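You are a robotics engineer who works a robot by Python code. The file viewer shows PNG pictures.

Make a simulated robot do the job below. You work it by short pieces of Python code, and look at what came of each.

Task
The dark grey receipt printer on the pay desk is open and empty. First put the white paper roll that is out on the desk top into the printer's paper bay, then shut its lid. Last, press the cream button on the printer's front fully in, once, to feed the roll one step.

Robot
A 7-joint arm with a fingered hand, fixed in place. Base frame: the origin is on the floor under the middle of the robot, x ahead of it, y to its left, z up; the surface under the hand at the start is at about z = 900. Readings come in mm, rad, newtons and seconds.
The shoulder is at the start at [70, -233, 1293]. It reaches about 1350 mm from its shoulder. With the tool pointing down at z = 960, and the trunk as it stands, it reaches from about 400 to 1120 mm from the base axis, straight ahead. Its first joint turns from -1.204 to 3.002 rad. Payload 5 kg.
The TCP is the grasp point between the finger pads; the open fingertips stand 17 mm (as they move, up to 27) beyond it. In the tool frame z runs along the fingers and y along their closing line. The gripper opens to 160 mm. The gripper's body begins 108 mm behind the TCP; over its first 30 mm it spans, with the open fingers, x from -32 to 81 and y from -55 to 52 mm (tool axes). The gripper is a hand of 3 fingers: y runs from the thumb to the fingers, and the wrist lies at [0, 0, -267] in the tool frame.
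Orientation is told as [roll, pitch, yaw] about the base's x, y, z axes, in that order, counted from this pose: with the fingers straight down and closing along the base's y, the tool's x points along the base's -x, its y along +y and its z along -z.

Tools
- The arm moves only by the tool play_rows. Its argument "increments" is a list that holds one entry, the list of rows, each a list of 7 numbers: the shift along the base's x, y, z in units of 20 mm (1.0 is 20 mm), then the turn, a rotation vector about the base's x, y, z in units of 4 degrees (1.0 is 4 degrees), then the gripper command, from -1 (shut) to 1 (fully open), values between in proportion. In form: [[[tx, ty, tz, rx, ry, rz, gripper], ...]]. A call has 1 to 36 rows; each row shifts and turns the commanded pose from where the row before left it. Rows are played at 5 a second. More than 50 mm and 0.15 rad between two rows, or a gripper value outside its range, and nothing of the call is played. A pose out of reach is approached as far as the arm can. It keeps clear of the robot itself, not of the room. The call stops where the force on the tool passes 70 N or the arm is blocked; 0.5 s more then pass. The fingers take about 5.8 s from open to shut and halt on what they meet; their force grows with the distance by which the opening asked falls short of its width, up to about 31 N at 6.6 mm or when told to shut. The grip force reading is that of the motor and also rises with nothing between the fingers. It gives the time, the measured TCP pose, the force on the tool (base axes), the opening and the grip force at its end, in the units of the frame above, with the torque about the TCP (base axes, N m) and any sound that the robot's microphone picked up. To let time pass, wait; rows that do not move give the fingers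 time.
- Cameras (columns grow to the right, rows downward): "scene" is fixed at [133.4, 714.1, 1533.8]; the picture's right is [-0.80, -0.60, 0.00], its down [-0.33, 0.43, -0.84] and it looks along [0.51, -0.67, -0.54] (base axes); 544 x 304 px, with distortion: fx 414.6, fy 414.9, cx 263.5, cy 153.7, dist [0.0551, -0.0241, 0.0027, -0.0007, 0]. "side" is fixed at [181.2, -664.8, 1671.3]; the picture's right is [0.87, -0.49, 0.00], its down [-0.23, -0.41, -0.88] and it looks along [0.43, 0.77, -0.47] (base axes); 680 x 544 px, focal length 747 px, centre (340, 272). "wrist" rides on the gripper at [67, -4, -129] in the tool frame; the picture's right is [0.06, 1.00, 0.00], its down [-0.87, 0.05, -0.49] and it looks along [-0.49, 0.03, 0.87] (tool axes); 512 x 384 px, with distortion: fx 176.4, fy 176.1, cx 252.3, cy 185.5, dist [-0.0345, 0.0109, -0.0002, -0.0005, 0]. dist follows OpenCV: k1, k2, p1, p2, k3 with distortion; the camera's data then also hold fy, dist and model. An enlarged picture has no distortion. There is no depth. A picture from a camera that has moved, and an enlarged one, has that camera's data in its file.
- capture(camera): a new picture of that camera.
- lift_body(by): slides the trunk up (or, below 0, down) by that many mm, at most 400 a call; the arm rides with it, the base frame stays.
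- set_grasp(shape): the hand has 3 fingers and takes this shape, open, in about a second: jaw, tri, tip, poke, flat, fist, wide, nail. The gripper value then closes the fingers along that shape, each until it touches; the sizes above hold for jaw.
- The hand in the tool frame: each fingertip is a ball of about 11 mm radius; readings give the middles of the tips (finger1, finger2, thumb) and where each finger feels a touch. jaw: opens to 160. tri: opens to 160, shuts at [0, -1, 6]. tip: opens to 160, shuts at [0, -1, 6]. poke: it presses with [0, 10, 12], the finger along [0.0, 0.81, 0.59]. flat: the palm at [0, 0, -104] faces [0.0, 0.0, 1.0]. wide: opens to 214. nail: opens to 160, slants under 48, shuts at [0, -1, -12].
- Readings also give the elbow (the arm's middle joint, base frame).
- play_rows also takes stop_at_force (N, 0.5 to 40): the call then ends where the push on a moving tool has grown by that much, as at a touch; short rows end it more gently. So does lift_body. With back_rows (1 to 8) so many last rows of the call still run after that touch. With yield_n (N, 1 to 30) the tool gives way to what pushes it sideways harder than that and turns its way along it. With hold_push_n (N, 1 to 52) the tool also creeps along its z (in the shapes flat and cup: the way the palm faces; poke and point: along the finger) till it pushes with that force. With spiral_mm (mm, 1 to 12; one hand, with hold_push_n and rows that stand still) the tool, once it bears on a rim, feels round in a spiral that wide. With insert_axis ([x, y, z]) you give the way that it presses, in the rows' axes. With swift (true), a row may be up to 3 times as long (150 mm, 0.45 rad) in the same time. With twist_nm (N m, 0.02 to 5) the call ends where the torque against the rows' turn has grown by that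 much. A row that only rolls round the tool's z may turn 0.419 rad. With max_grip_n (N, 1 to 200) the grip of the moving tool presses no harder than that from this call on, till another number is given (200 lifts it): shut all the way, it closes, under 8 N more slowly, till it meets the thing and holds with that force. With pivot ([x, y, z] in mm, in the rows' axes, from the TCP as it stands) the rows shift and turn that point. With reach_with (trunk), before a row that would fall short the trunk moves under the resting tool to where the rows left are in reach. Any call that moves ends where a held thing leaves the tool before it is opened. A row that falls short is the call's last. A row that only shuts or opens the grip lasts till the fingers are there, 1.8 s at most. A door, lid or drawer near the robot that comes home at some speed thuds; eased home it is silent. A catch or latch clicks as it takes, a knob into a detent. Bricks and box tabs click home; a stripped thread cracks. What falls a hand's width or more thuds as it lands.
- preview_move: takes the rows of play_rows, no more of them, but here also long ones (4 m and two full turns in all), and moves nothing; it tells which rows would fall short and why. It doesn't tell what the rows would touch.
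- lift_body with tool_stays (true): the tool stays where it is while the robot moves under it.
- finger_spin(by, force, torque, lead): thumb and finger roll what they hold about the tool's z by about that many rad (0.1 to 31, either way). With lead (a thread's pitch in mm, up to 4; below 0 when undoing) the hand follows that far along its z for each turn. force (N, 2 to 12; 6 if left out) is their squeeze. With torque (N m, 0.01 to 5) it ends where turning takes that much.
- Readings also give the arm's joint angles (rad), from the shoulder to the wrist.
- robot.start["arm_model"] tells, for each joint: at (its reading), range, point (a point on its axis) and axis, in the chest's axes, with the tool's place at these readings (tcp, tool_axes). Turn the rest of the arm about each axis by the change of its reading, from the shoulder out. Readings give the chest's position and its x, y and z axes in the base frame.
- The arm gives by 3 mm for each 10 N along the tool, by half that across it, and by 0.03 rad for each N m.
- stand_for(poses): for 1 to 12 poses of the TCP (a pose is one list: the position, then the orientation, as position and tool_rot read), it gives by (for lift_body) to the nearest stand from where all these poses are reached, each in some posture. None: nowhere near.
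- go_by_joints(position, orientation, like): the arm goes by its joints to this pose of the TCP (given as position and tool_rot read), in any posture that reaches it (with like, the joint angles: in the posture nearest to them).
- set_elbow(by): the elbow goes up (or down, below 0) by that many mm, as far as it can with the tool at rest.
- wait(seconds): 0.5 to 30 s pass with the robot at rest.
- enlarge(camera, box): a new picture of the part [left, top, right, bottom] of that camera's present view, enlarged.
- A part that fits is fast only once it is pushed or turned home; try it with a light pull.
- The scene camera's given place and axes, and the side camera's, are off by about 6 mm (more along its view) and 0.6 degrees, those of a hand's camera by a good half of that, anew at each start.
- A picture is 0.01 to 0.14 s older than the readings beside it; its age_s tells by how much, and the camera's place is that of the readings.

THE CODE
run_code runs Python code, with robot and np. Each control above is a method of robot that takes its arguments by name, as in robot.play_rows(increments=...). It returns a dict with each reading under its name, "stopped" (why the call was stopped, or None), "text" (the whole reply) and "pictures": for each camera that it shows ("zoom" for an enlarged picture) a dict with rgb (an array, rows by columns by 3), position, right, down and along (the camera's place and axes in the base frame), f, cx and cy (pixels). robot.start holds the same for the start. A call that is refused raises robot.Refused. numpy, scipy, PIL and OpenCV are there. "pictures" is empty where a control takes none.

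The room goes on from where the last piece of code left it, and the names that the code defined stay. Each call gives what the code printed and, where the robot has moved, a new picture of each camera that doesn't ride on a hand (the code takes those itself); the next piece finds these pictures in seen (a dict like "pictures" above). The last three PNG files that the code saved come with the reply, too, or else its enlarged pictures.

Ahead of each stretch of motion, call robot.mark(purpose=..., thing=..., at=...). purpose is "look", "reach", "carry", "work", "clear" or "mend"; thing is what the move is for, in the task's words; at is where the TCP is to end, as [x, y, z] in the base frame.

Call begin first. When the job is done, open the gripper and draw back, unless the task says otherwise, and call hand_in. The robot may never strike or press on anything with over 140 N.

Request:
begin()

```text
The code runs in /workdir/runs/start0.
clock: 0.0
position: [588.4, 367.9, 1223.4]
tool_rot: [0.0, 0.0, 0.003]
contact_force: [0.4, 0.2, 0.5]
torque: [-0.01, 0.02, -0.01]
opening: 160.0
grip_force: 0.0
shape: jaw
fingertips: [[14.7, 90.3, 7.0], [-14.4, 90.0, 7.6], [-0.3, -91.8, 4.8]]
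joint angles: [2.285, -0.244, -1.772, 1.461, -1.253, 0.724, 1.752]
elbow: [480.1, -60.4, 1636.6]
trunk travel left (down, up): [-683.0, 257.0]
chest position: [5.8, 0.6, 1292.4]
chest axes: [[1.0, 0.0004, -0.004], [-0.0004, 1.0, -0.0001], [0.004, 0.0001, 1.0]]
at 0 s; pictures: scene, side
```

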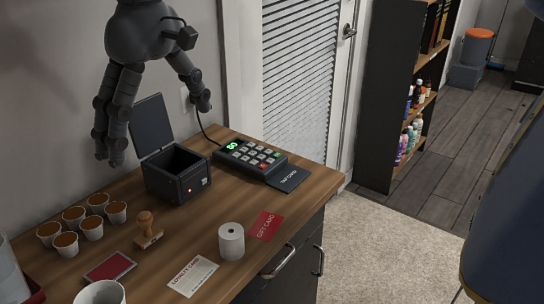

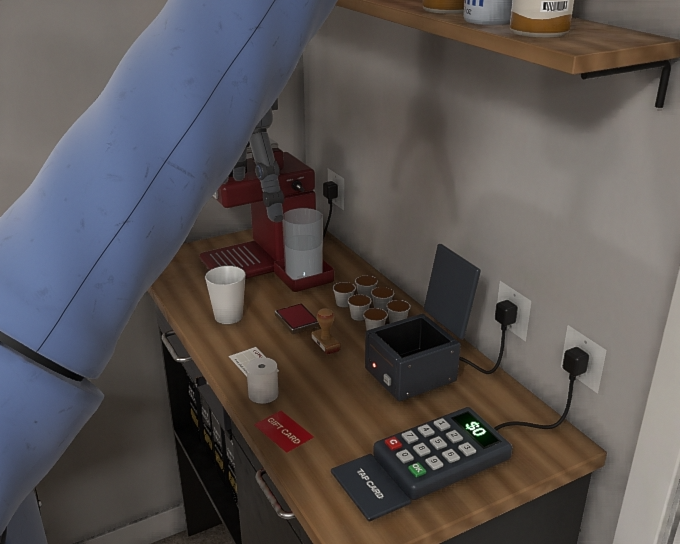

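```python
from PIL import Image
import cv2, json
print(robot.start.keys())
print(robot.start['arm_model'])
def save(p,name):
    Image.fromarray(np.asarray(p['rgb']).astype(np.uint8)).save(name)
def meta(p): return {k:v for k,v in p.items() if k!='rgb'}
Z={}
def zoom(cam,box,name):
    r=robot.enlarge(camera=cam,box=box); p=r['pictures']['zoom']; Z[name]=p; save(p,name+'.png'); print(name,p['rgb'].shape,meta(p)); return p
zoom('side',[345,230,505,410],'s_pr')
zoom('scene',[115,85,235,215],'c_pr')
r=robot.capture(camera='wrist'); w0=r['pictures']['wrist']; save(w0,'w0.png'); print(meta(w0))
```

```text
dict_keys(['stopped', 'text', 'clock', 'position', 'tool_rot', 'contact_force', 'torque', 'opening', 'grip_force', 'shape', 'fingertips', 'joint angles', 'elbow', 'trunk travel left (down, up)', 'chest position', 'chest axes', 'pictures', 'arm_model'])
{'at': [2.28429, -0.2447, -1.77168, 1.46049, -1.25262, 0.72431, 1.75249], 'range': [[-1.15192, 2.96706], [-0.40143, 2.56563], [-2.56563, 2.56563], [0.03491, 2.51327], [-1.46608, 1.46608], [-2.00713, 2.00713], [-3.00197, 3.00197]], 'point': [[64.8, -145.4, 0.8], [64.8, -233.4, 0.8], [188.0, -192.6, 108.3], [473.5, -61.5, 347.5], [515.1, 355.8, 273.3], [577.0, 367.1, 203.2], [577.4, 367.1, 148.2]], 'axis': [[0.0, -1.0, -0.0001], [0.6576, 0.0001, -0.7534], [0.731, 0.2422, 0.638], [-0.6808, 0.1936, 0.7065], [0.7318, 0.1361, 0.6678], [-0.1815, 0.9834, -0.0016], [0.0072, -0.0003, -1.0]], 'slides': [False, False, False, False, False, False, False], 'tcp': [579.0, 367.0, -63.5], 'tool_axes': [[-1.0, -0.0008, -0.0072], [-0.0008, 1.0, -0.0003], [0.0072, -0.0003, -1.0]]}
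s_pr (544, 680, 3) {'position': array([ 181.2, -664.8, 1671.3]), 'right': array([ 0.8741, -0.4858,  0.    ]), 'down': array([-0.229 , -0.4121, -0.8819]), 'along': array([ 0.4284,  0.7708, -0.4714]), 'f': 2258.5, 'cx': 83.1, 'cy': 126.9, 'age_s': 0.041}
c_pr (307, 544, 3) {'position': array([ 133.4,  714.1, 1533.8]), 'right': array([-0.7979, -0.6028,  0.    ]), 'down': array([-0.3277,  0.4338, -0.8393]), 'along': array([ 0.5059, -0.6697, -0.5437]), 'f': 982.5, 'cx': 480.3, 'cy': 162.4, 'age_s': 0.051}
{'position': array([ 521.5,  363.3, 1352.7]), 'right': array([-0.0638,  0.998 ,  0.    ]), 'down': array([0.8696, 0.0556, 0.4907]), 'along': array([ 0.4897,  0.0314, -0.8713]), 'f': 176.4, 'cx': 252.3, 'cy': 185.5, 'fy': 176.1, 'dist': array([-0.0345,  0.0109, -0.0002, -0.0005,  0.    ]), 'model': 'radial', 'age_s': 0.044}
at 0 s; pictures: s_pr.png, c_pr.png, w0.png
```

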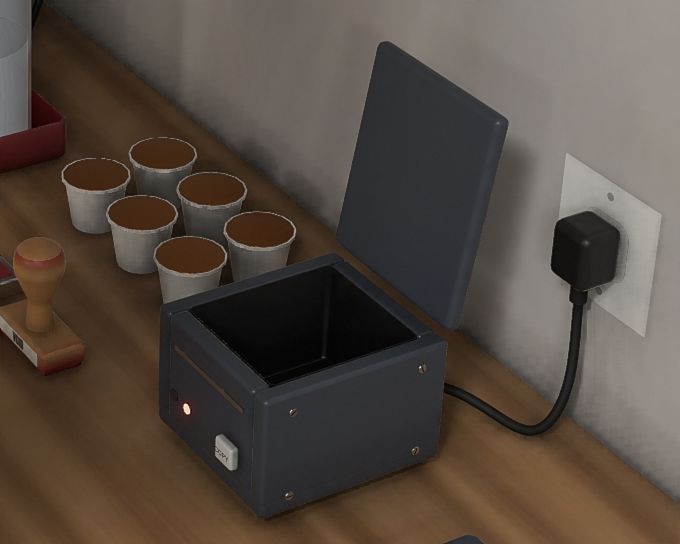

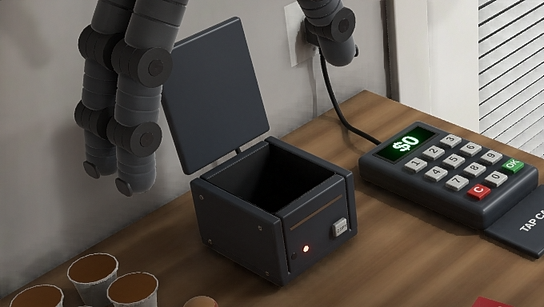

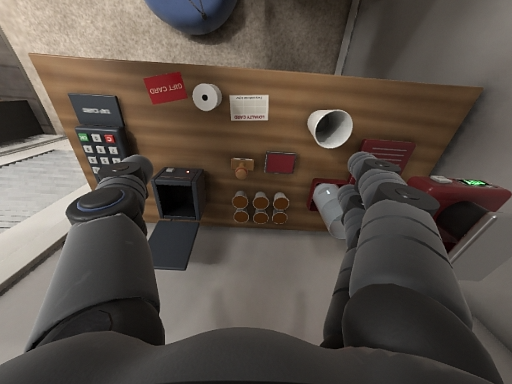

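```python
zoom('side',[355,305,480,405],'s_pr2')
zoom('scene',[130,135,255,210],'c_pr2')
zoom('wrist',[120,155,240,275],'w_pr')
```

```text
s_pr2 (544, 680, 3) {'position': array([ 181.2, -664.8, 1671.3]), 'right': array([ 0.8741, -0.4858,  0.    ]), 'down': array([-0.229 , -0.4121, -0.8819]), 'along': array([ 0.4284,  0.7708, -0.4714]), 'f': 4065.4, 'cx': -81.6, 'cy': -179.5, 'age_s': 0.041}
c_pr2 (307, 544, 3) {'position': array([ 133.4,  714.1, 1533.8]), 'right': array([-0.7979, -0.6028,  0.    ]), 'down': array([-0.3277,  0.4338, -0.8393]), 'along': array([ 0.5059, -0.6697, -0.5437]), 'f': 1701.1, 'cx': 561.7, 'cy': 76.7, 'age_s': 0.051}
w_pr (384, 512, 3) {'position': array([ 521.5,  363.3, 1352.7]), 'right': array([-0.0638,  0.998 ,  0.    ]), 'down': array([0.8696, 0.0556, 0.4907]), 'along': array([ 0.4897,  0.0314, -0.8713]), 'f': 552.3, 'cx': 486.6, 'cy': 96.9, 'age_s': 0.044}
at 0 s; pictures: s_pr2.png, c_pr2.png, w_pr.png
```

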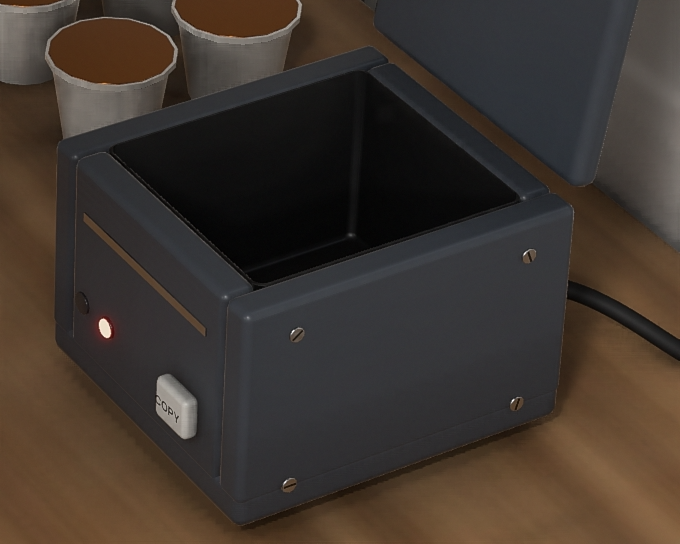

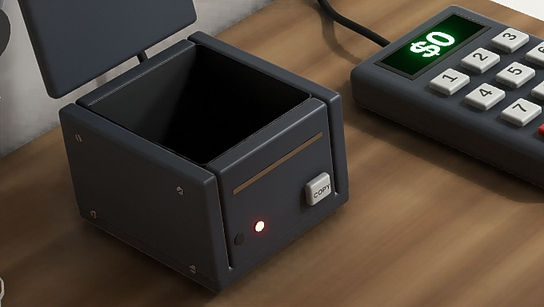

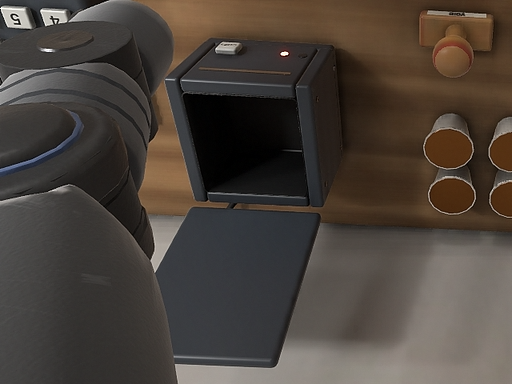

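```python
zoom('side',[210,335,320,423],'s_ro')
zoom('scene',[190,215,280,266],'c_ro')
zoom('wrist',[165,65,250,129],'w_ro')
```

```text
s_ro (544, 680, 3) {'position': array([ 181.2, -664.8, 1671.3]), 'right': array([ 0.8741, -0.4858,  0.    ]), 'down': array([-0.229 , -0.4121, -0.8819]), 'along': array([ 0.4284,  0.7708, -0.4714]), 'f': 4619.8, 'cx': 803.6, 'cy': -389.5, 'age_s': 0.041}
c_ro (307, 544, 3) {'position': array([ 133.4,  714.1, 1533.8]), 'right': array([-0.7979, -0.6028,  0.    ]), 'down': array([-0.3277,  0.4338, -0.8393]), 'along': array([ 0.5059, -0.6697, -0.5437]), 'f': 2515.4, 'cx': 443.7, 'cy': -369.9, 'age_s': 0.051}
w_ro (384, 512, 3) {'position': array([ 521.5,  363.3, 1352.7]), 'right': array([-0.0638,  0.998 ,  0.    ]), 'down': array([0.8696, 0.0556, 0.4907]), 'along': array([ 0.4897,  0.0314, -0.8713]), 'f': 1023.0, 'cx': 520.4, 'cy': 713.1, 'age_s': 0.044}
at 0 s; pictures: s_ro.png, c_ro.png, w_ro.png
```

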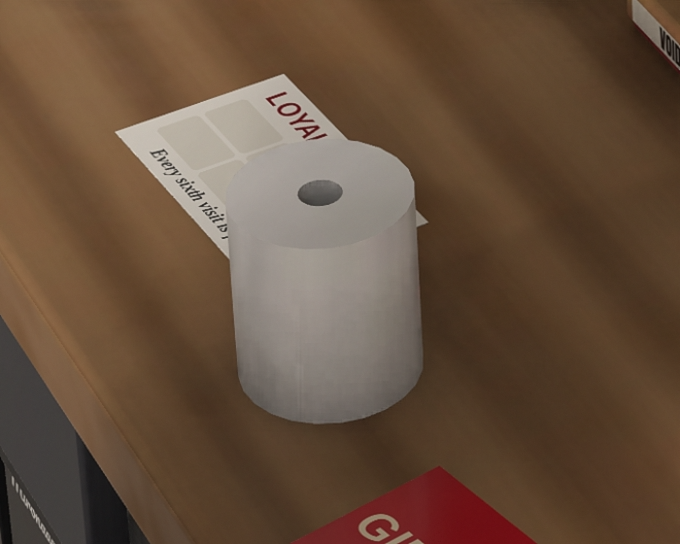

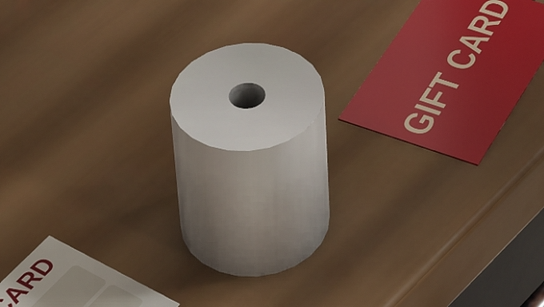

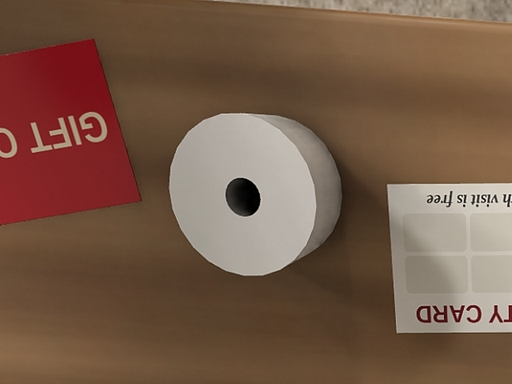

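```python
def ray(p,u,v):
    f=p['f']; fy=p.get('fy',f)
    if 'dist' in p and p['dist'] is not None:
        K=np.array([[f,0,p['cx']],[0,fy,p['cy']],[0,0,1.]])
        xy=cv2.undistortPoints(np.array([[[u,v]]],float),K,np.array(p['dist'],float))[0,0]
    else: xy=((u-p['cx'])/f,(v-p['cy'])/fy)
    d=np.array(p['along'])+xy[0]*np.array(p['right'])+xy[1]*np.array(p['down'])
    return np.array(p['position'],float),d/np.linalg.norm(d)
def tri(*obs):
    A=np.zeros((3,3));b=np.zeros(3);R=[]
    for n,u,v in obs:
        o,d=ray(Z[n] if isinstance(n,str) else n,u,v);M=np.eye(3)-np.outer(d,d);A+=M;b+=M@o;R.append((o,M))
    x=np.linalg.solve(A,b)
    return x.round(1),[round(float(np.linalg.norm(M@(x-o))),1) for o,M in R]
def onz(n,u,v,z):
    o,d=ray(Z[n] if isinstance(n,str) else n,u,v);return (o+d*(z-o[2])/d[2]).round(1)
def proj(p,X):
    p=Z[p] if isinstance(p,str) else p
    d=np.array(X,float)-p['position'];x=d@p['right']/(d@p['along']);y=d@p['down']/(d@p['along'])
    if p.get('dist') is not None:
        k1,k2,p1,p2,k3=p['dist'];r2=x*x+y*y;s=1+k1*r2+k2*r2*r2+k3*r2**3
        x,y=x*s+2*p1*x*y+p2*(r2+2*x*x),y*s+p1*(r2+2*y*y)+2*p2*x*y
    return np.array([p['cx']+p['f']*x,p['cy']+p.get('fy',p['f'])*y])
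F={
'rolltop':[('s_ro',320.5,192.5),('c_ro',247,95.5),('w_ro',242.5,197)],
'led':[('s_pr2',105,328),('c_pr2',259.5,226.5),('w_pr',284,53.5)],
'button':[('s_pr2',171,408),('c_pr2',321,189),('w_pr',228,46)],
'gift_c':[('s_ro',439,466),('c_ro',339,119),('w_ro',142,202)],
'loy_c':[('s_ro',428,222),('c_ro',50,236),('w_ro',397,333)],
'in_front_+y':[('s_pr2',111,151),('c_pr2',204,166),('w_pr',297,99)],
'in_front_-y':[('s_pr2',255,287),('c_pr2',312,96),('w_pr',184,93)],
'in_back_+y':[('s_pr2',368,68),('c_pr2',88,109),('w_pr',307,197)],
'in_back_-y':[('s_pr2',523,200),('c_pr2',195,44),('w_pr',207,193)],
'lid_top+y':[('s_pr',382,42),('c_pr',158,54),('w_pr',277,364)],
'lid_top-y':[('s_pr',505,120),('c_pr',239,18)],
'lid_bot+y':[('s_pr',337,241),('c_pr',187,174),('w_pr',320,213)],
'lid_bot-y':[('s_pr',452,329),('c_pr',269,131),('w_pr',191,208)],
}
for k,o in F.items(): print(k,*tri(*o))
```

```text
rolltop [549.7 269.8 963.2] [5.6, 1.7, 4.4]
led [728.3 209.1 940.3] [4.8, 0.9, 4.7]
button [724.  163.9 941.1] [4.5, 0.4, 4.6]
gift_c [556.8 216.5 907.2] [5.5, 1.7, 4.0]
loy_c [599.9 316.5 906.3] [6.0, 1.9, 4.5]
in_front_+y [742.9 231.2 988. ] [4.7, 0.1, 4.7]
in_front_-y [741.8 147.3 989.3] [3.6, 0.7, 4.3]
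in_back_+y [839.1 231.  987.8] [5.3, 1.2, 4.6]
in_back_-y [839.2 147.1 988.3] [3.1, 1.3, 4.3]
lid_top+y [ 871.4  240.5 1119.5] [3.6, 3.2, 4.8]
lid_top-y [ 876.1  135.3 1119.4] [1.6, 1.6]
lid_bot+y [850.5 242.8 995.5] [3.8, 1.9, 5.5]
lid_bot-y [850.8 135.2 995.3] [4.8, 1.3, 4.7]
at 0 s; pictures: none, as the robot has not moved
```

```python
zoom('scene',[70,0,240,180],'c_hand')
zoom('side',[200,90,340,230],'s_hand')
zoom('scene',[80,80,230,175],'c_hand2')
```

```text
c_hand (307, 544, 3) {'position': array([ 133.4,  714.1, 1533.8]), 'right': array([-0.7979, -0.6028,  0.    ]), 'down': array([-0.3277,  0.4338, -0.8393]), 'along': array([ 0.5059, -0.6697, -0.5437]), 'f': 710.9, 'cx': 455.7, 'cy': 262.1, 'age_s': 0.051}
s_hand (544, 680, 3) {'position': array([ 181.2, -664.8, 1671.3]), 'right': array([ 0.8741, -0.4858,  0.    ]), 'down': array([-0.229 , -0.4121, -0.8819]), 'along': array([ 0.4284,  0.7708, -0.4714]), 'f': 2903.8, 'cx': 612.0, 'cy': 707.2, 'age_s': 0.041}
c_hand2 (307, 544, 3) {'position': array([ 133.4,  714.1, 1533.8]), 'right': array([-0.7979, -0.6028,  0.    ]), 'down': array([-0.3277,  0.4338, -0.8393]), 'along': array([ 0.5059, -0.6697, -0.5437]), 'f': 1343.3, 'cx': 620.3, 'cy': 238.2, 'age_s': 0.051}
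at 0 s; pictures: c_hand.png, s_hand.png, c_hand2.png
```

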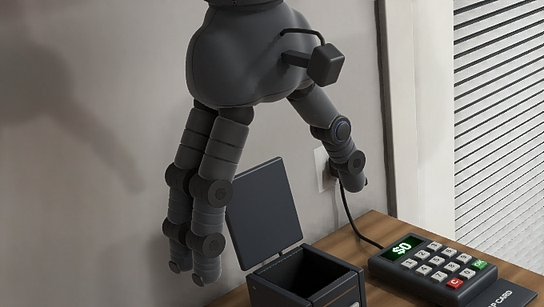

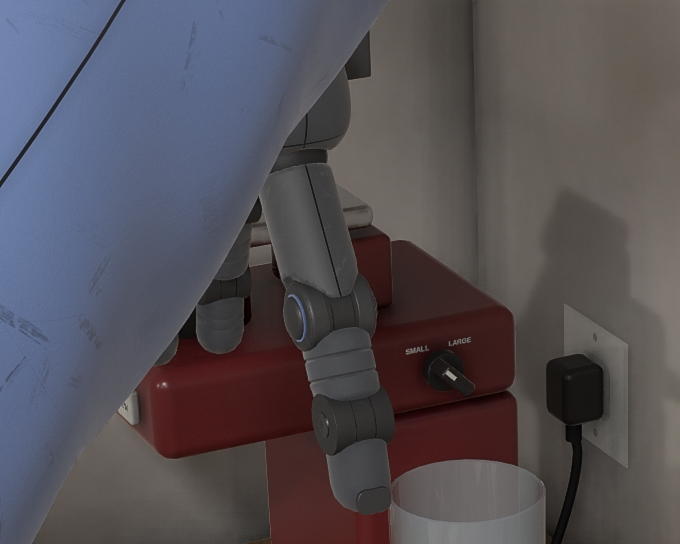

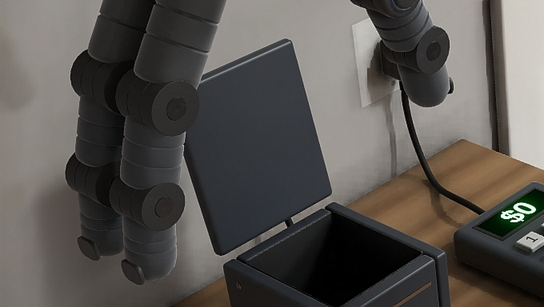

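```python
from scipy.spatial.transform import Rotation as Rot
from scipy.optimize import least_squares
R0=np.diag([-1.,1,-1])
def Rtool(rpy): return Rot.from_euler('xyz',rpy).as_matrix()@R0
st=robot.start
P=np.array(st['position']);Rt=Rtool(st['tool_rot'])
tips=[P+Rt@np.array(t) for t in st['fingertips']]
for t in tips: print(t.round(1),proj('c_hand2',t).round(1),proj('s_hand',t).round(1),proj('w_pr',t).round(1))
def onplane(n,u,v,p0,nrm):
    o,d=ray(Z[n] if isinstance(n,str) else n,u,v);return o+d*((np.array(p0)-o)@nrm)/(d@nrm)
for nm,n,u,v,x in [('f mid','c_hand2',176,109,29),('f dist','c_hand2',164,206,28),('t dist','c_hand2',434,50,13),('t mid','c_hand',342,130,14),('t mid','s_hand',296,318,14),('t dist','s_hand',323,423,13)]:
    X=onplane(n,u,v,P+Rt[:,0]*x,Rt[:,0]);print(nm,(Rt.T@(X-P)).round(1))
zoom('scene',[85,120,145,172],'c_tip')
zoom('scene',[170,75,230,118],'c_thumb')
zoom('wrist',[330,130,450,220],'w_tip')
for t in tips: print(proj('c_tip',t).round(1),proj('c_thumb',t).round(1),proj('w_tip',t).round(1))
```

```text
[ 573.4  458.2 1216.4] [153.7 264.7] [140.4 354.9] [829.4  35.2]
[ 602.5  457.9 1215.8] [112.5 242.9] [204.  344.5] [791.1 126.1]
[ 589.   276.1 1218.6] [428.1  93.8] [349.5 493.6] [143.8  52. ]
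f mid [ 29.   74.2 -64.4]
f dist [ 28.   87.8 -25.7]
t dist [ 13.  -85.6 -25.9]
t mid [ 14.  -69.2 -64. ]
t mid [ 14.  -82.6 -66.1]
t dist [  13.  -100.7  -30.3]
c_tip (307, 544, 3) {'position': array([ 133.4,  714.1, 1533.8]), 'right': array([-0.7979, -0.6028,  0.    ]), 'down': array([-0.3277,  0.4338, -0.8393]), 'along': array([ 0.5059, -0.6697, -0.5437]), 'f': 2465.5, 'cx': 1147.8, 'cy': 199.7, 'age_s': 0.051}
c_thumb (307, 544, 3) {'position': array([ 133.4,  714.1, 1533.8]), 'right': array([-0.7979, -0.6028,  0.    ]), 'down': array([-0.3277,  0.4338, -0.8393]), 'along': array([ 0.5059, -0.6697, -0.5437]), 'f': 2968.0, 'cx': 725.1, 'cy': 562.2, 'age_s': 0.051}
w_tip (384, 512, 3) {'position': array([ 521.5,  363.3, 1352.7]), 'right': array([-0.0638,  0.998 ,  0.    ]), 'down': array([0.8696, 0.0556, 0.4907]), 'along': array([ 0.4897,  0.0314, -0.8713]), 'f': 720.7, 'cx': -319.8, 'cy': 235.7, 'age_s': 0.044}
[291.4 248.3] [-305.9  620.7] [127.6 155.1]
[215.9 208.4] [-396.8  572.6] [ 77.6 273.7]
[795.  -65.4] [300.4 243.1] [-767.1  177.1]
at 0 s; pictures: c_tip.png, c_thumb.png, w_tip.png
```

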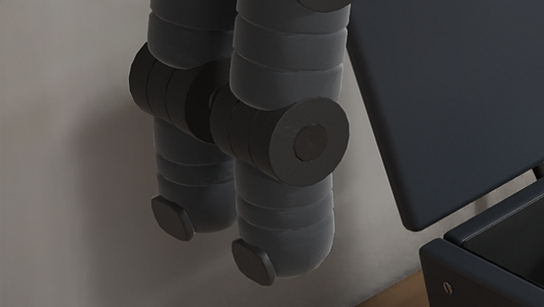

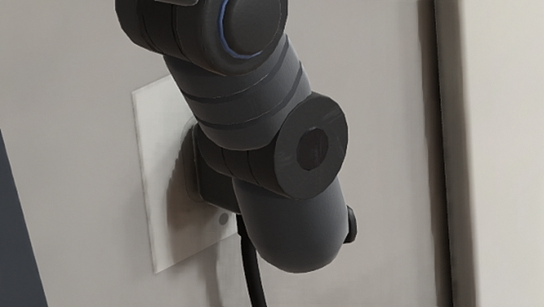

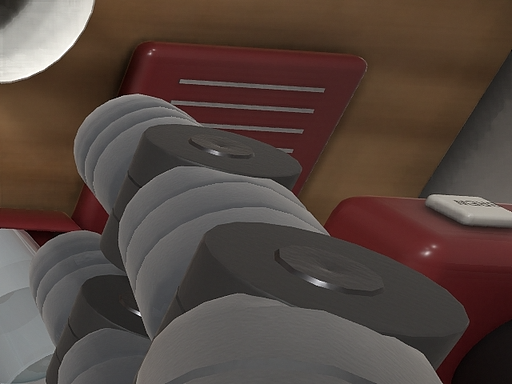

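```python
def camof(n): return {'s':0,'c':1,'w':2}[n[0]]
def corr(n,cp):
    p=dict(Z[n]);k=camof(n);d=cp[6*k:6*k+6]
    Rm=np.array([p['right'],p['down'],p['along']]).T
    p['position']=np.array(p['position'])+Rm@d[:3]
    Rn=Rm@Rot.from_rotvec(d[3:]).as_matrix()
    p['right'],p['down'],p['along']=Rn.T
    return p
KN=[('c_tip',285,229,tips[0],.7),('c_thumb',300,225,tips[2],.7),('s_hand',360.5,485,tips[2],.7),('w_tip',137,150,tips[0],1.5)]
BAF=['rolltop','led','button','gift_c','loy_c','in_front_+y','in_front_-y','in_back_+y','in_back_-y']
SG={'rolltop':.3,'led':.4,'button':.7,'gift_c':.3,'loy_c':.3}
def BA():
    X0=[tri(*F[k])[0] for k in BAF]
    def res(v):
        cp=v[:18];X=v[18:].reshape(-1,3);r=[]
        C={n:corr(n,cp) for n in set([o[0] for k in BAF for o in F[k]]+[o[0] for o in KN])}
        for k,x in zip(BAF,X):
            for n,u,vv in F[k]:
                p=C[n];s=((x-p['position'])@p['along'])/p['f'];r+=list((proj(p,x)-[u,vv])*s/SG.get(k,1.2))
        for n,u,vv,x,sg in KN:
            p=C[n];s=((x-p['position'])@p['along'])/p['f'];r+=list((proj(p,x)-[u,vv])*s/sg)
        sig=np.array([4,4,6,.007,.007,.007]*2+[2.5,2.5,3,.004,.004,.004])
        return np.array(r+list(cp/sig))
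    s=least_squares(res,np.r_[np.zeros(18),np.ravel(X0)],x_scale=np.r_[[1,1,1,.002,.002,.002]*3,np.ones(3*len(BAF))])
    print('cost',s.cost,s.x[:18].reshape(3,6).round(4));return s.x[:18]
CP=BA()
def tric(*obs): return tri(*[(corr(n,CP),u,v) for n,u,v in obs])
for k,o in F.items(): print(k,*tric(*o))
zt=tric(*F['rolltop'])[0][2]
print('dia',np.linalg.norm(onz(corr('s_ro',CP),227,196,zt)-onz(corr('s_ro',CP),415,189,zt)),np.linalg.norm(onz(corr('c_ro',CP),170,98,zt)-onz(corr('c_ro',CP),325,94,zt)))
```

```text
cost 11.234382736800347 [[ 2.1424e+00 -1.5528e+00 -6.5294e+00 -5.1000e-03 -5.6000e-03 -4.0000e-04]
 [-8.3430e-01  3.8108e+00  6.6805e+00 -5.0000e-04 -2.0000e-04  2.6000e-03]
 [ 1.2403e+00  1.5827e+00  3.4814e+00 -1.7000e-03 -4.0000e-04 -1.3000e-03]]
rolltop [549.4 270.8 958.2] [0.2, 0.3, 0.3]
led [728.3 210.2 936.1] [0.0, 0.2, 0.3]
button [724.2 164.9 936.6] [0.2, 0.4, 0.3]
gift_c [556.9 217.2 901.8] [0.1, 0.2, 0.3]
loy_c [599.6 317.5 901.4] [0.1, 0.2, 0.1]
in_front_+y [742.5 232.6 984.3] [0.3, 0.8, 0.8]
in_front_-y [741.9 148.5 985.2] [0.6, 0.6, 0.4]
in_back_+y [838.2 232.3 984.6] [1.2, 1.2, 0.3]
in_back_-y [839.  148.5 984.6] [0.7, 0.5, 0.3]
lid_top+y [ 869.3  242.3 1116.9] [1.1, 4.1, 4.2]
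lid_top-y [ 873.5  136.6 1115. ] [1.1, 1.1]
lid_bot+y [849.5 244.2 992.4] [0.4, 1.2, 0.9]
lid_bot-y [850.7 136.6 991.6] [1.1, 1.2, 0.6]
dia 49.65329797707306 49.99169931098559
at 0 s; pictures: none, as the robot has not moved
```

```python
C=lambda n:corr(n,CP)
print('floor corner',onplane(C('s_pr2'),352,237,[0,231,0],np.array([0,1,0])),onplane(C('s_pr2'),250,272,[0,231,0],np.array([0,1,0])))
print('floor w',onplane(C('w_pr'),290,151,[837,0,0],np.array([1,0,0])))
def bright(p,name,g=0.5,k=1,pts=(),pc=None):
    a=(255*(np.asarray(p['rgb'])/255.)**g).astype(np.uint8)
    if k!=1:a=cv2.resize(a,None,fx=k,fy=k,interpolation=cv2.INTER_CUBIC)
    for X in pts:
        u=proj(pc or p,X)*k;cv2.circle(a,(int(round(u[0])),int(round(u[1]))),2,(0,255,0),-1)
    Image.fromarray(a).save(name)
zoom('wrist',[140,160,220,228],'w_pr2')
zoom('side',[395,235,505,355],'s_lid')
bright(Z['s_pr2'],'b1.png',.45,1.5);bright(Z['w_pr2'],'b2.png',.45,2);bright(Z['s_lid'],'b3.png',.6,1.5)
Z['s_full']=st['pictures']['side'];Z['c_full']=st['pictures']['scene'];Z['w_full']=w0
print('wall',onz(C('w_pr'),450,227,900.5),onz(C('s_full'),606,455,900.5),'front edge',onz(C('w_ro'),400,14,900.5))
```

```text
floor corner [835.44496971 231.         922.34328091] [795.82667683 231.         921.80031313]
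floor w [837.         198.60614559 921.87096153]
w_pr2 (384, 512, 3) {'position': array([ 521.5,  363.3, 1352.7]), 'right': array([-0.0638,  0.998 ,  0.    ]), 'down': array([0.8696, 0.0556, 0.4907]), 'along': array([ 0.4897,  0.0314, -0.8713]), 'f': 981.0, 'cx': 662.1, 'cy': 143.7, 'age_s': 0.044}
s_lid (544, 680, 3) {'position': array([ 181.2, -664.8, 1671.3]), 'right': array([ 0.8741, -0.4858,  0.    ]), 'down': array([-0.229 , -0.4121, -0.8819]), 'along': array([ 0.4284,  0.7708, -0.4714]), 'f': 3387.8, 'cx': -158.7, 'cy': 167.7, 'age_s': 0.041}
wall [942.  351.8 900.5] [ 939.9 -112.3  900.5] front edge [489.1 318.  900.5]
at 0 s; pictures: b1.png, b2.png, b3.png
```

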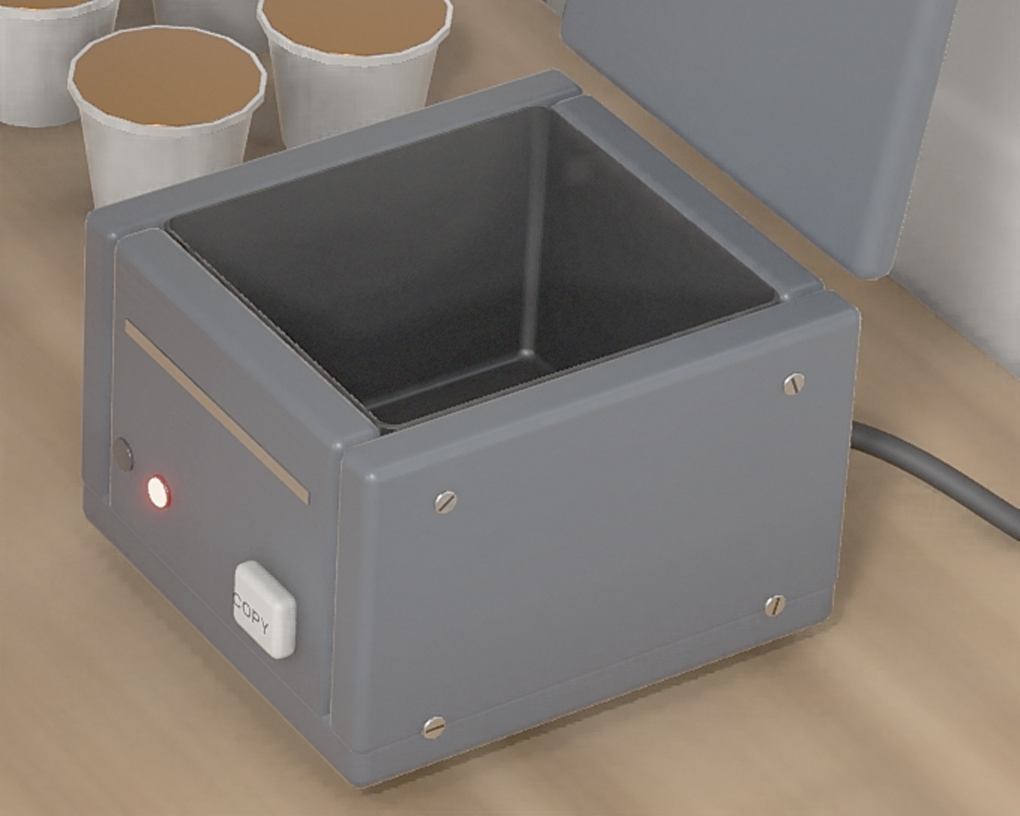

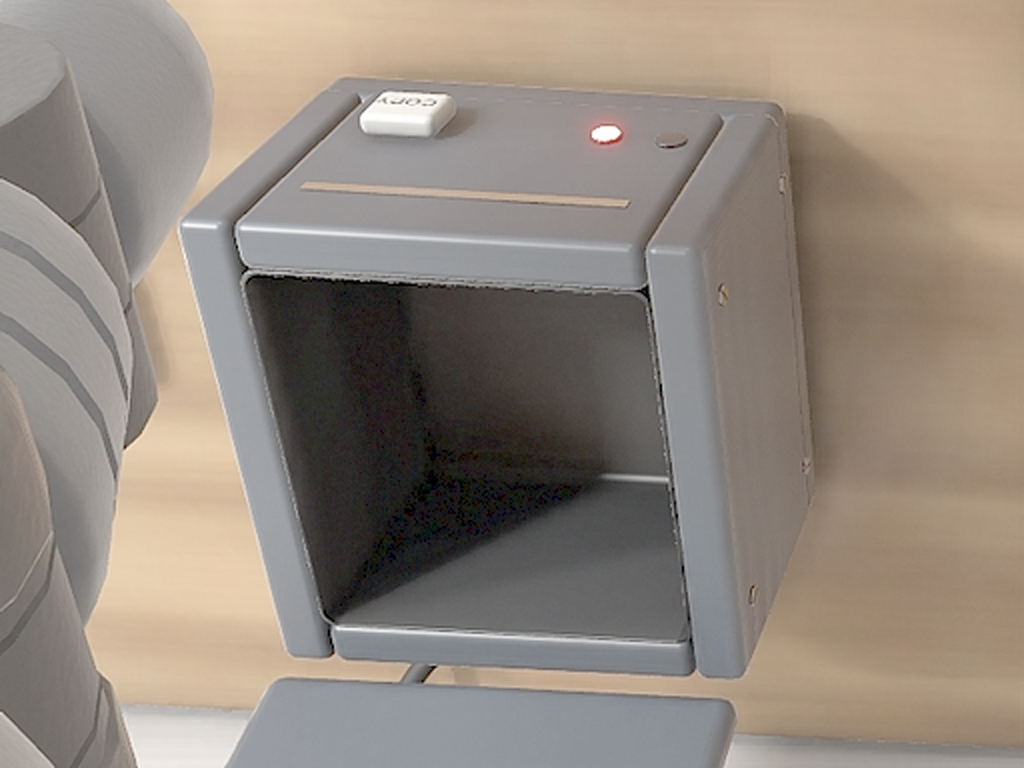

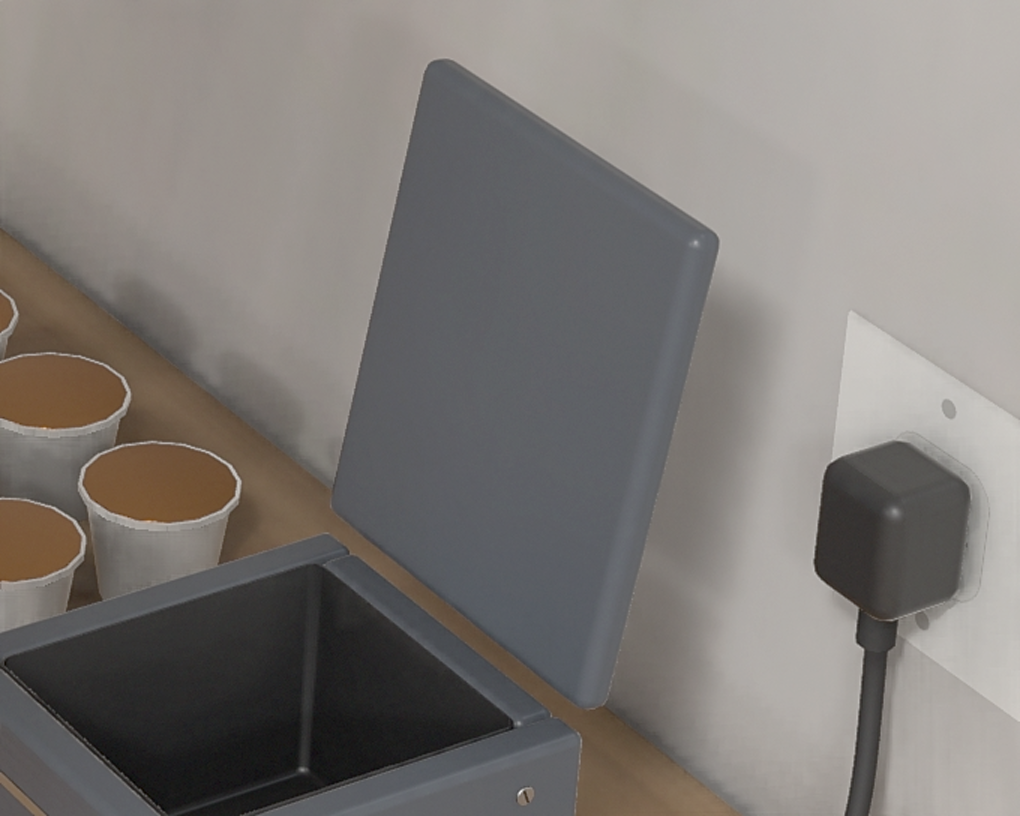

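```python
ex=np.array([1.,0,0]);ey=np.array([0,1.,0]);ez=np.array([0,0,1.])
b=onplane(C('s_full'),668,63,[937,0,0],ex);print('bracket',b)
print('shelf front corner',onz(C('s_full'),577,74,b[2]+4),onz(C('s_full'),338,6,b[2]+4))
# bay rim from the wrist zoom (2x picture coordinates)
for nm,u,v in [('f-y',242,270),('f+y',649,290),('b+y',690,643),('b-y',325,624)]:
    print(nm,onz(C('w_pr2'),u/2,v/2,984.5))
for nm,u,v in [('f+y',164,223),('f-y',385,432),('b-y',785,300),('b+y',546,102)]:
    print(nm,onz(C('s_pr2'),u/1.5,v/1.5,984.5))
def box(lo,hi): 
    c=[np.array([x,y,z],float) for x in (lo[0],hi[0]) for y in (lo[1],hi[1]) for z in (lo[2],hi[2])]
    return [(c[i],c[j]) for i in range(8) for j in range(i) if bin(i^j).count('1')==1]
def draw(p,segs,name,k=2,g=.55,balls=()):
    a=(255*(np.asarray(p['rgb'])/255.)**g).astype(np.uint8);a=cv2.resize(a,None,fx=k,fy=k,interpolation=cv2.INTER_CUBIC)
    for A,B in segs:
        u=proj(p,A)*k;v=proj(p,B)*k;cv2.line(a,tuple(int(x) for x in np.round(u)),tuple(int(x) for x in np.round(v)),(0,255,0),1,cv2.LINE_AA)
    for X,r in balls:
        u=proj(p,X)*k;cv2.circle(a,tuple(int(x) for x in np.round(u)),int(r*k*p['f']/((X-p['position'])@p['along'])),(255,255,0),1,cv2.LINE_AA)
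    Image.fromarray(a).save(name)
def lidsegs(al,H,L=123,t=8,r0=0):
    a=np.radians(al);u=np.array([-np.cos(a),0,np.sin(a)]);n=np.array([np.sin(a),0,np.cos(a)])
    return [tuple(np.array([H[0],0,H[1]])+q[0]*u+q[1]*ey+q[2]*n for q in s) for s in box([r0,136.5,0],[r0+L,244.5,t])]
S=box([727,136.5,901],[849,244.5,985])+box([742,148.5,921],[838.5,232.5,985])+lidsegs(100,(846,992),L=125)
zoom('scene',[110,85,210,170],'c_lid')
draw(C('s_pr'),S,'b1.png',1.6);draw(C('c_lid'),S,'b2.png');draw(C('w_pr'),S,'b3.png')
```

```text
bracket [ 937.          -83.18339812 1475.31212924]
shelf front corner [ 794.6  -82.5 1479.3] [ 786.3  440.3 1479.3]
f-y [741.8 147.1 984.5]
f+y [741.1 233.3 984.5]
b+y [838.2 233.  984.5]
b-y [838.1 147.  984.5]
f+y [742.8 233.5 984.5]
f-y [741.9 148.2 984.5]
b-y [838.3 147.9 984.5]
b+y [838.8 234.4 984.5]
c_lid (307, 544, 3) {'position': array([ 133.4,  714.1, 1533.8]), 'right': array([-0.7979, -0.6028,  0.    ]), 'down': array([-0.3277,  0.4338, -0.8393]), 'along': array([ 0.5059, -0.6697, -0.5437]), 'f': 1501.1, 'cx': 644.4, 'cy': 248.2, 'age_s': 0.051}
at 0 s; pictures: b1.png, b2.png, b3.png
```

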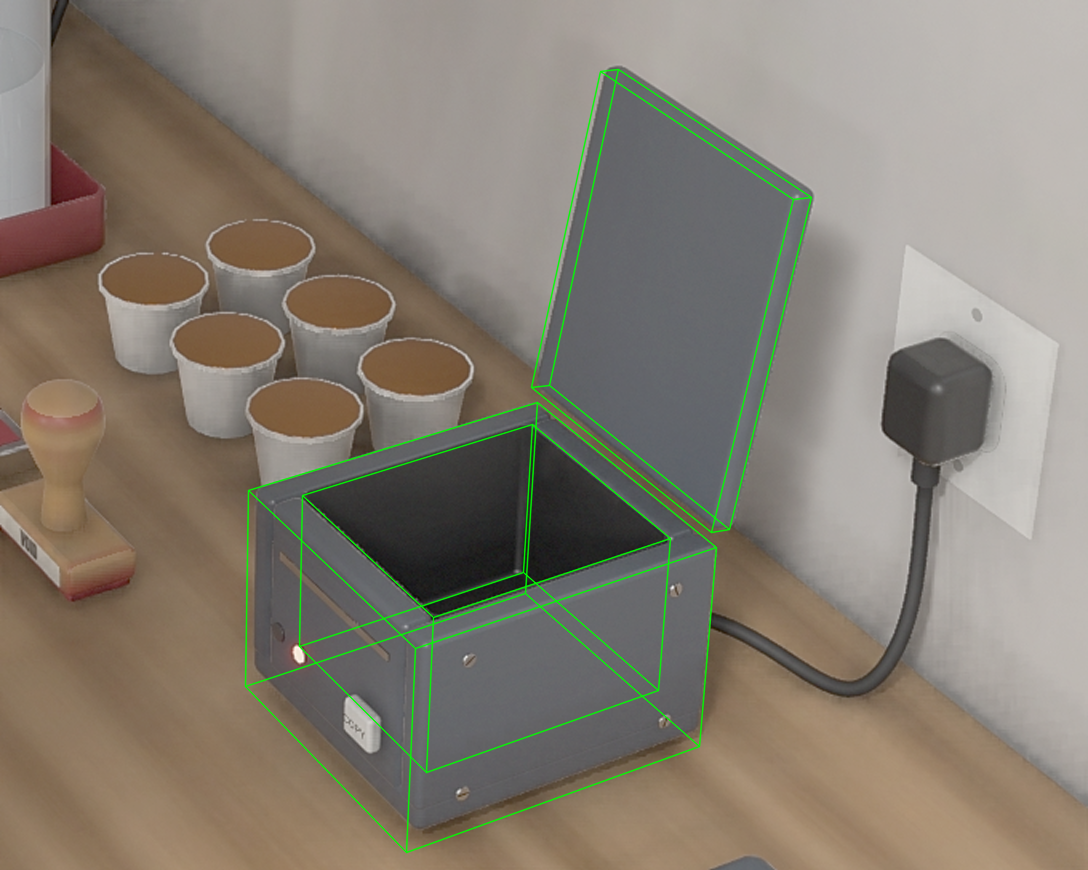

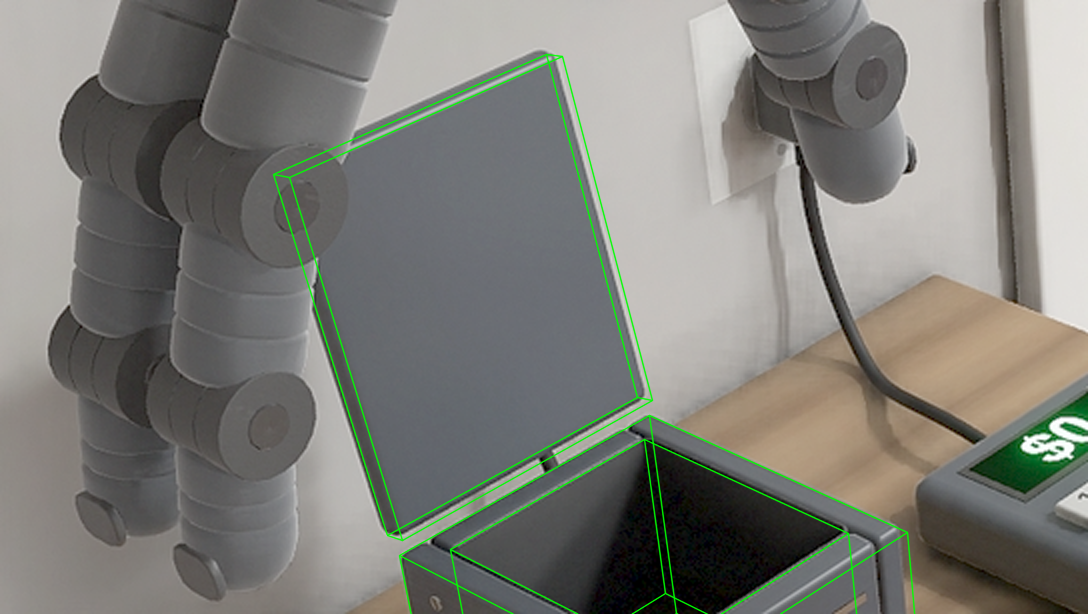

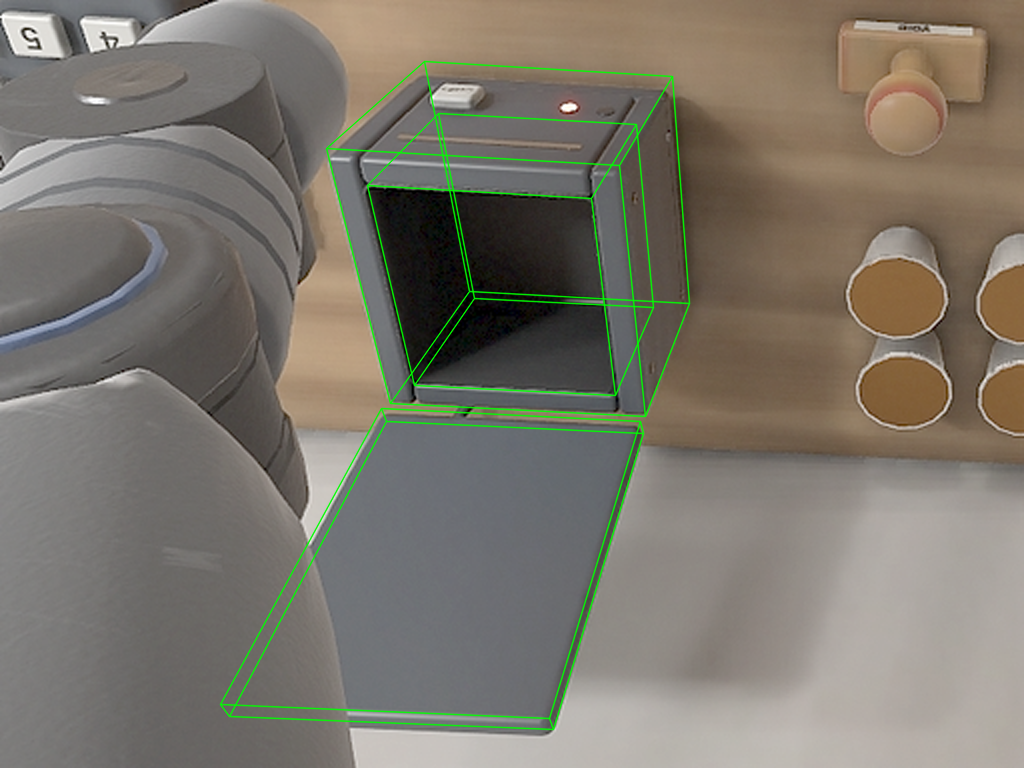

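```python
def finger2d(a,base=(39,-115),L1=62,L2=41):
    d=np.array([a,-26.]);b=np.array(base,float);D=np.linalg.norm(d-b);e=(d-b)/D
    c=(L1**2+D**2-L2**2)/(2*L1*D);s=np.sqrt(1-c*c);m=b+L1*(c*e+s*np.array([e[1],-e[0]]))
    return np.array([a,6.]),d,m,b
def handballs(w):
    B=[]
    for x,sg in [(15,1),(-15,1),(0,-1)]:
        t,d,m,b=finger2d(w/2+11.5);f=lambda q,dx=0:np.array([x+dx,sg*q[0]-.5,q[1]])
        for s in np.linspace(0,1,9): B.append((f(t+(d-t)*s),11))
        for s in np.linspace(0,1,6): B.append((f(d+(m-d)*s),12))
        for s in np.linspace(0,1,6): B.append((f(m+(b-m)*s),13.5))
        for dx in(-4,4):
            for dz in (0,6):B.append((f(t+[11,dz],dx),1.5))
        for c,r,h in[(d,12,13),(m,14,14)]:
            for an in np.linspace(-1.5,1.5,7):
                for dx in(-h+2,h-2):B.append((f(c+(r-2)*np.array([np.cos(an),np.sin(an)]),dx),2))
    return np.array([b[0] for b in B]),np.array([b[1] for b in B])
def sdbox(X,lo,hi):
    q=np.maximum(np.array(lo)-X,X-np.array(hi));return np.linalg.norm(np.maximum(q,0),axis=1)+np.minimum(q.max(1),0)
WALLS=[([729,137,901],[742.5,244,985]),([838,137,901],[848,244,985]),([729,137,901],[848,148.2,985]),([729,233,901],[848,244,985])]
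def clear(P,R,w):
    X,r=handballs(w);X=P+X@R.T
    c=[(sdbox(X,*b)-r).min() for b in WALLS]
    a=np.radians(100);u=np.array([-np.cos(a),0,np.sin(a)]);n=np.array([np.sin(a),0,np.cos(a)]);Y=X-[846.5,0,992]
    c.append((sdbox(np.c_[Y@u,Y[:,1],Y@n],[0,137,0],[127,244,8])-r).min());return np.array(c)
def Rh(yaw,pitch=0,roll=0): return Rot.from_euler('x',roll,degrees=True).as_matrix()@Rot.from_euler('y',-pitch,degrees=True).as_matrix()@Rot.from_euler('z',yaw,degrees=True).as_matrix()@R0
from scipy.optimize import minimize
for pitch in(0,4,8,12):
  for yaw in(40,45,50,55,60):
    R=Rh(yaw,pitch);s=minimize(lambda v:-clear(np.r_[v,976],R,52).min(),[790,190],method='Nelder-Mead')
    print(pitch,yaw,s.x.round(1),clear(np.r_[s.x,976],R,52).round(1))
```

```text
0 40 [797.8 186.2] [ 8.4  4.2 -3.6 -3.6 -2. ]
0 45 [790.4 185.7] [-1.   8.7 -1.5 -1.5 -0.5]
0 50 [789.6 188. ] [-3.4  6.8  3.7 -1.9 -3.4]
0 55 [790.2 190.6] [-4.   3.8  9.5 -2.2 -5. ]
0 60 [790.2 191.2] [-4.8  1.8 12.5 -0.6 -5.2]
4 40 [796.7 186.2] [ 5.9  4.5 -3.6 -3.6  1.7]
4 45 [793.1 185.7] [ 2.1  5.2 -1.5 -1.5  1.3]
4 50 [791.6 186.1] [-0.8  4.   1.9 -0.1 -0.8]
4 55 [790.7 189.6] [-2.9  2.6  8.5 -1.2 -2.9]
4 60 [789.9 190.1] [-4.6  1.4 11.9  0.4 -4.6]
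8 40 [797.7 186.2] [ 4.1  3.  -3.6 -3.6  5.3]
8 45 [796.  185.7] [ 1.6  1.7 -1.5 -1.5  3.1]
8 50 [795.  185.8] [0.1 0.1 1.5 0.3 0.6]
8 55 [793.3 189. ] [-0.7 -0.5  7.9 -0.6 -0.7]
8 60 [792.4 189.6] [-2.2 -1.6 11.4  0.9 -2.2]
12 40 [792.4 186.2] [-1.9  7.8 -3.6 -3.6 15.2]
12 45 [795.4 185.7] [-0.8  1.9 -1.5 -1.5  8.5]
12 50 [795.4 186.5] [-1.  -0.7  2.2 -0.4  5.2]
12 55 [794.6 189.8] [-2.1 -2.1  8.7 -1.4  3.1]
12 60 [793.7 188.6] [-3.1 -3.1 10.4  1.3  1.6]
at 0 s; pictures: none, as the robot has not moved
```

```python
CMD={'P':np.array(st['position'],float),'R':Rtool(st['tool_rot']),'w':160.}
def g(w): return float(np.clip(w/80-1,-1,1))
def mkrows(poses):
    P,R=CMD['P'],CMD['R'];rows=[]
    for p,r,w in poses:
        rows.append([float(x) for x in np.r_[(np.array(p)-P)/20,Rot.from_matrix(r@R.T).as_rotvec(degrees=True)/4,g(w)]]);P,R=np.array(p),r
    return rows
def slerp(Ra,Rb,s): return Rot.from_rotvec(Rot.from_matrix(Rb@Ra.T).as_rotvec()*s).as_matrix()@Ra
def ease(t): return t*t*(3-2*t)
def line(P,R,w,n,e=True,P0=None,R0_=None):
    P0=CMD['P'] if P0 is None else np.array(P0,float);Ra=CMD['R'] if R0_ is None else R0_
    return [(P0+(np.array(P)-P0)*s,slerp(Ra,R,s),w) for s in [(ease(t) if e else t) for t in np.arange(1,n+1)/n]]
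def play(poses,**kw):
    global last
    last=r=robot.play_rows(increments=[mkrows(poses)],**kw);print(r['text'])
    if r['stopped']: CMD.update(P=np.array(r['position'],float),R=Rtool(r['tool_rot']),w=poses[-1][2])
    else: CMD.update(P=np.array(poses[-1][0],float),R=poses[-1][1],w=poses[-1][2])
    print('err',(np.array(r['position'])-poses[-1][0]).round(1));return r
def prev(poses): print(robot.preview_move(increments=[mkrows(poses)])['text'])
Rg=Rh(50);roll=np.array([549.4,270.8,958.2]);Pg=roll-Rg[:,1]*1.1
pre=np.r_[Pg[:2],986]
prev([(pre,Rg,66),(np.r_[Pg[:2],955],Rg,66),([640,240,1060],Rg,66),([793,187,1055],Rh(50,6),66),([793,187,976],Rh(50,6),66),([790,187,1100],Rh(70,20),66),([865,190,1112],Rh(90,25),66),([725,190,1000],Rh(90,50),66),([700,165,930],Rh(90,45),66)])
robot.mark(purpose='reach',thing='white paper roll',at=[float(Pg[0]),float(Pg[1]),955.])
r=play(line(pre,Rg,66,18))
w1=robot.capture(camera='wrist')['pictures']['wrist'];Z['w1']=w1;bright(w1,'b1.png',.8,2)
u=proj(C('c_full'),pre+[0,0,10]);zoom('scene',[int(u[0]-85),int(u[1]-55),int(u[0]+85),int(u[1]+45)],'c_g')
u=proj(C('s_full'),pre+[0,0,20]);zoom('side',[int(u[0]-85),int(u[1]-68),int(u[0]+85),int(u[1]+68)],'s_g')
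```

```text
every row is in reach
fingertips at the last pose, as now bent (base frame): [[640.0, 149.0, 863.0], [640.0, 179.0, 863.0], [768.0, 164.0, 993.0]]
clock: 4.6
position: [549.5, 268.5, 987.6]
tool_rot: [0.004, 0.0, 0.87]
contact_force: [-0.3, -0.4, 0.4]
torque: [-0.04, 0.02, -0.01]
opening: 65.2
grip_force: 0.0
shape: jaw
fingertips: [[15.5, 43.3, 5.8], [-15.2, 43.3, 6.0], [-0.6, -44.7, 5.2]]
joint angles: [2.124, -0.166, -2.0, 1.857, -0.92, 0.382, 1.161]
elbow: [544.0, -106.1, 1568.6]
joints allow a turn about the tool's z of: [1.92, -1.92]
trunk travel left (down, up): [-683.0, 257.0]
chest position: [4.4, -0.7, 1293.7]
chest axes: [[1.0, 0.0, -0.0043], [0.0, 1.0, 0.0004], [0.0043, -0.0004, 1.0]]
err [-0.7 -1.6  1.6]
c_g (307, 544, 3) {'position': array([ 133.4,  714.1, 1533.8]), 'right': array([-0.7979, -0.6028,  0.    ]), 'down': array([-0.3277,  0.4338, -0.8393]), 'along': array([ 0.5059, -0.6697, -0.5437]), 'f': 1281.4, 'cx': 374.5, 'cy': -19.3, 'age_s': 0.041}
s_g (544, 680, 3) {'position': array([ 181.2, -664.8, 1671.3]), 'right': array([ 0.8741, -0.4858,  0.    ]), 'down': array([-0.229 , -0.4121, -0.8819]), 'along': array([ 0.4284,  0.7708, -0.4714]), 'f': 2989.3, 'cx': 660.0, 'cy': -4.0, 'age_s': 0.098}
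at 5 s; pictures: scene, side, b1.png, c_g.png, s_g.png
```

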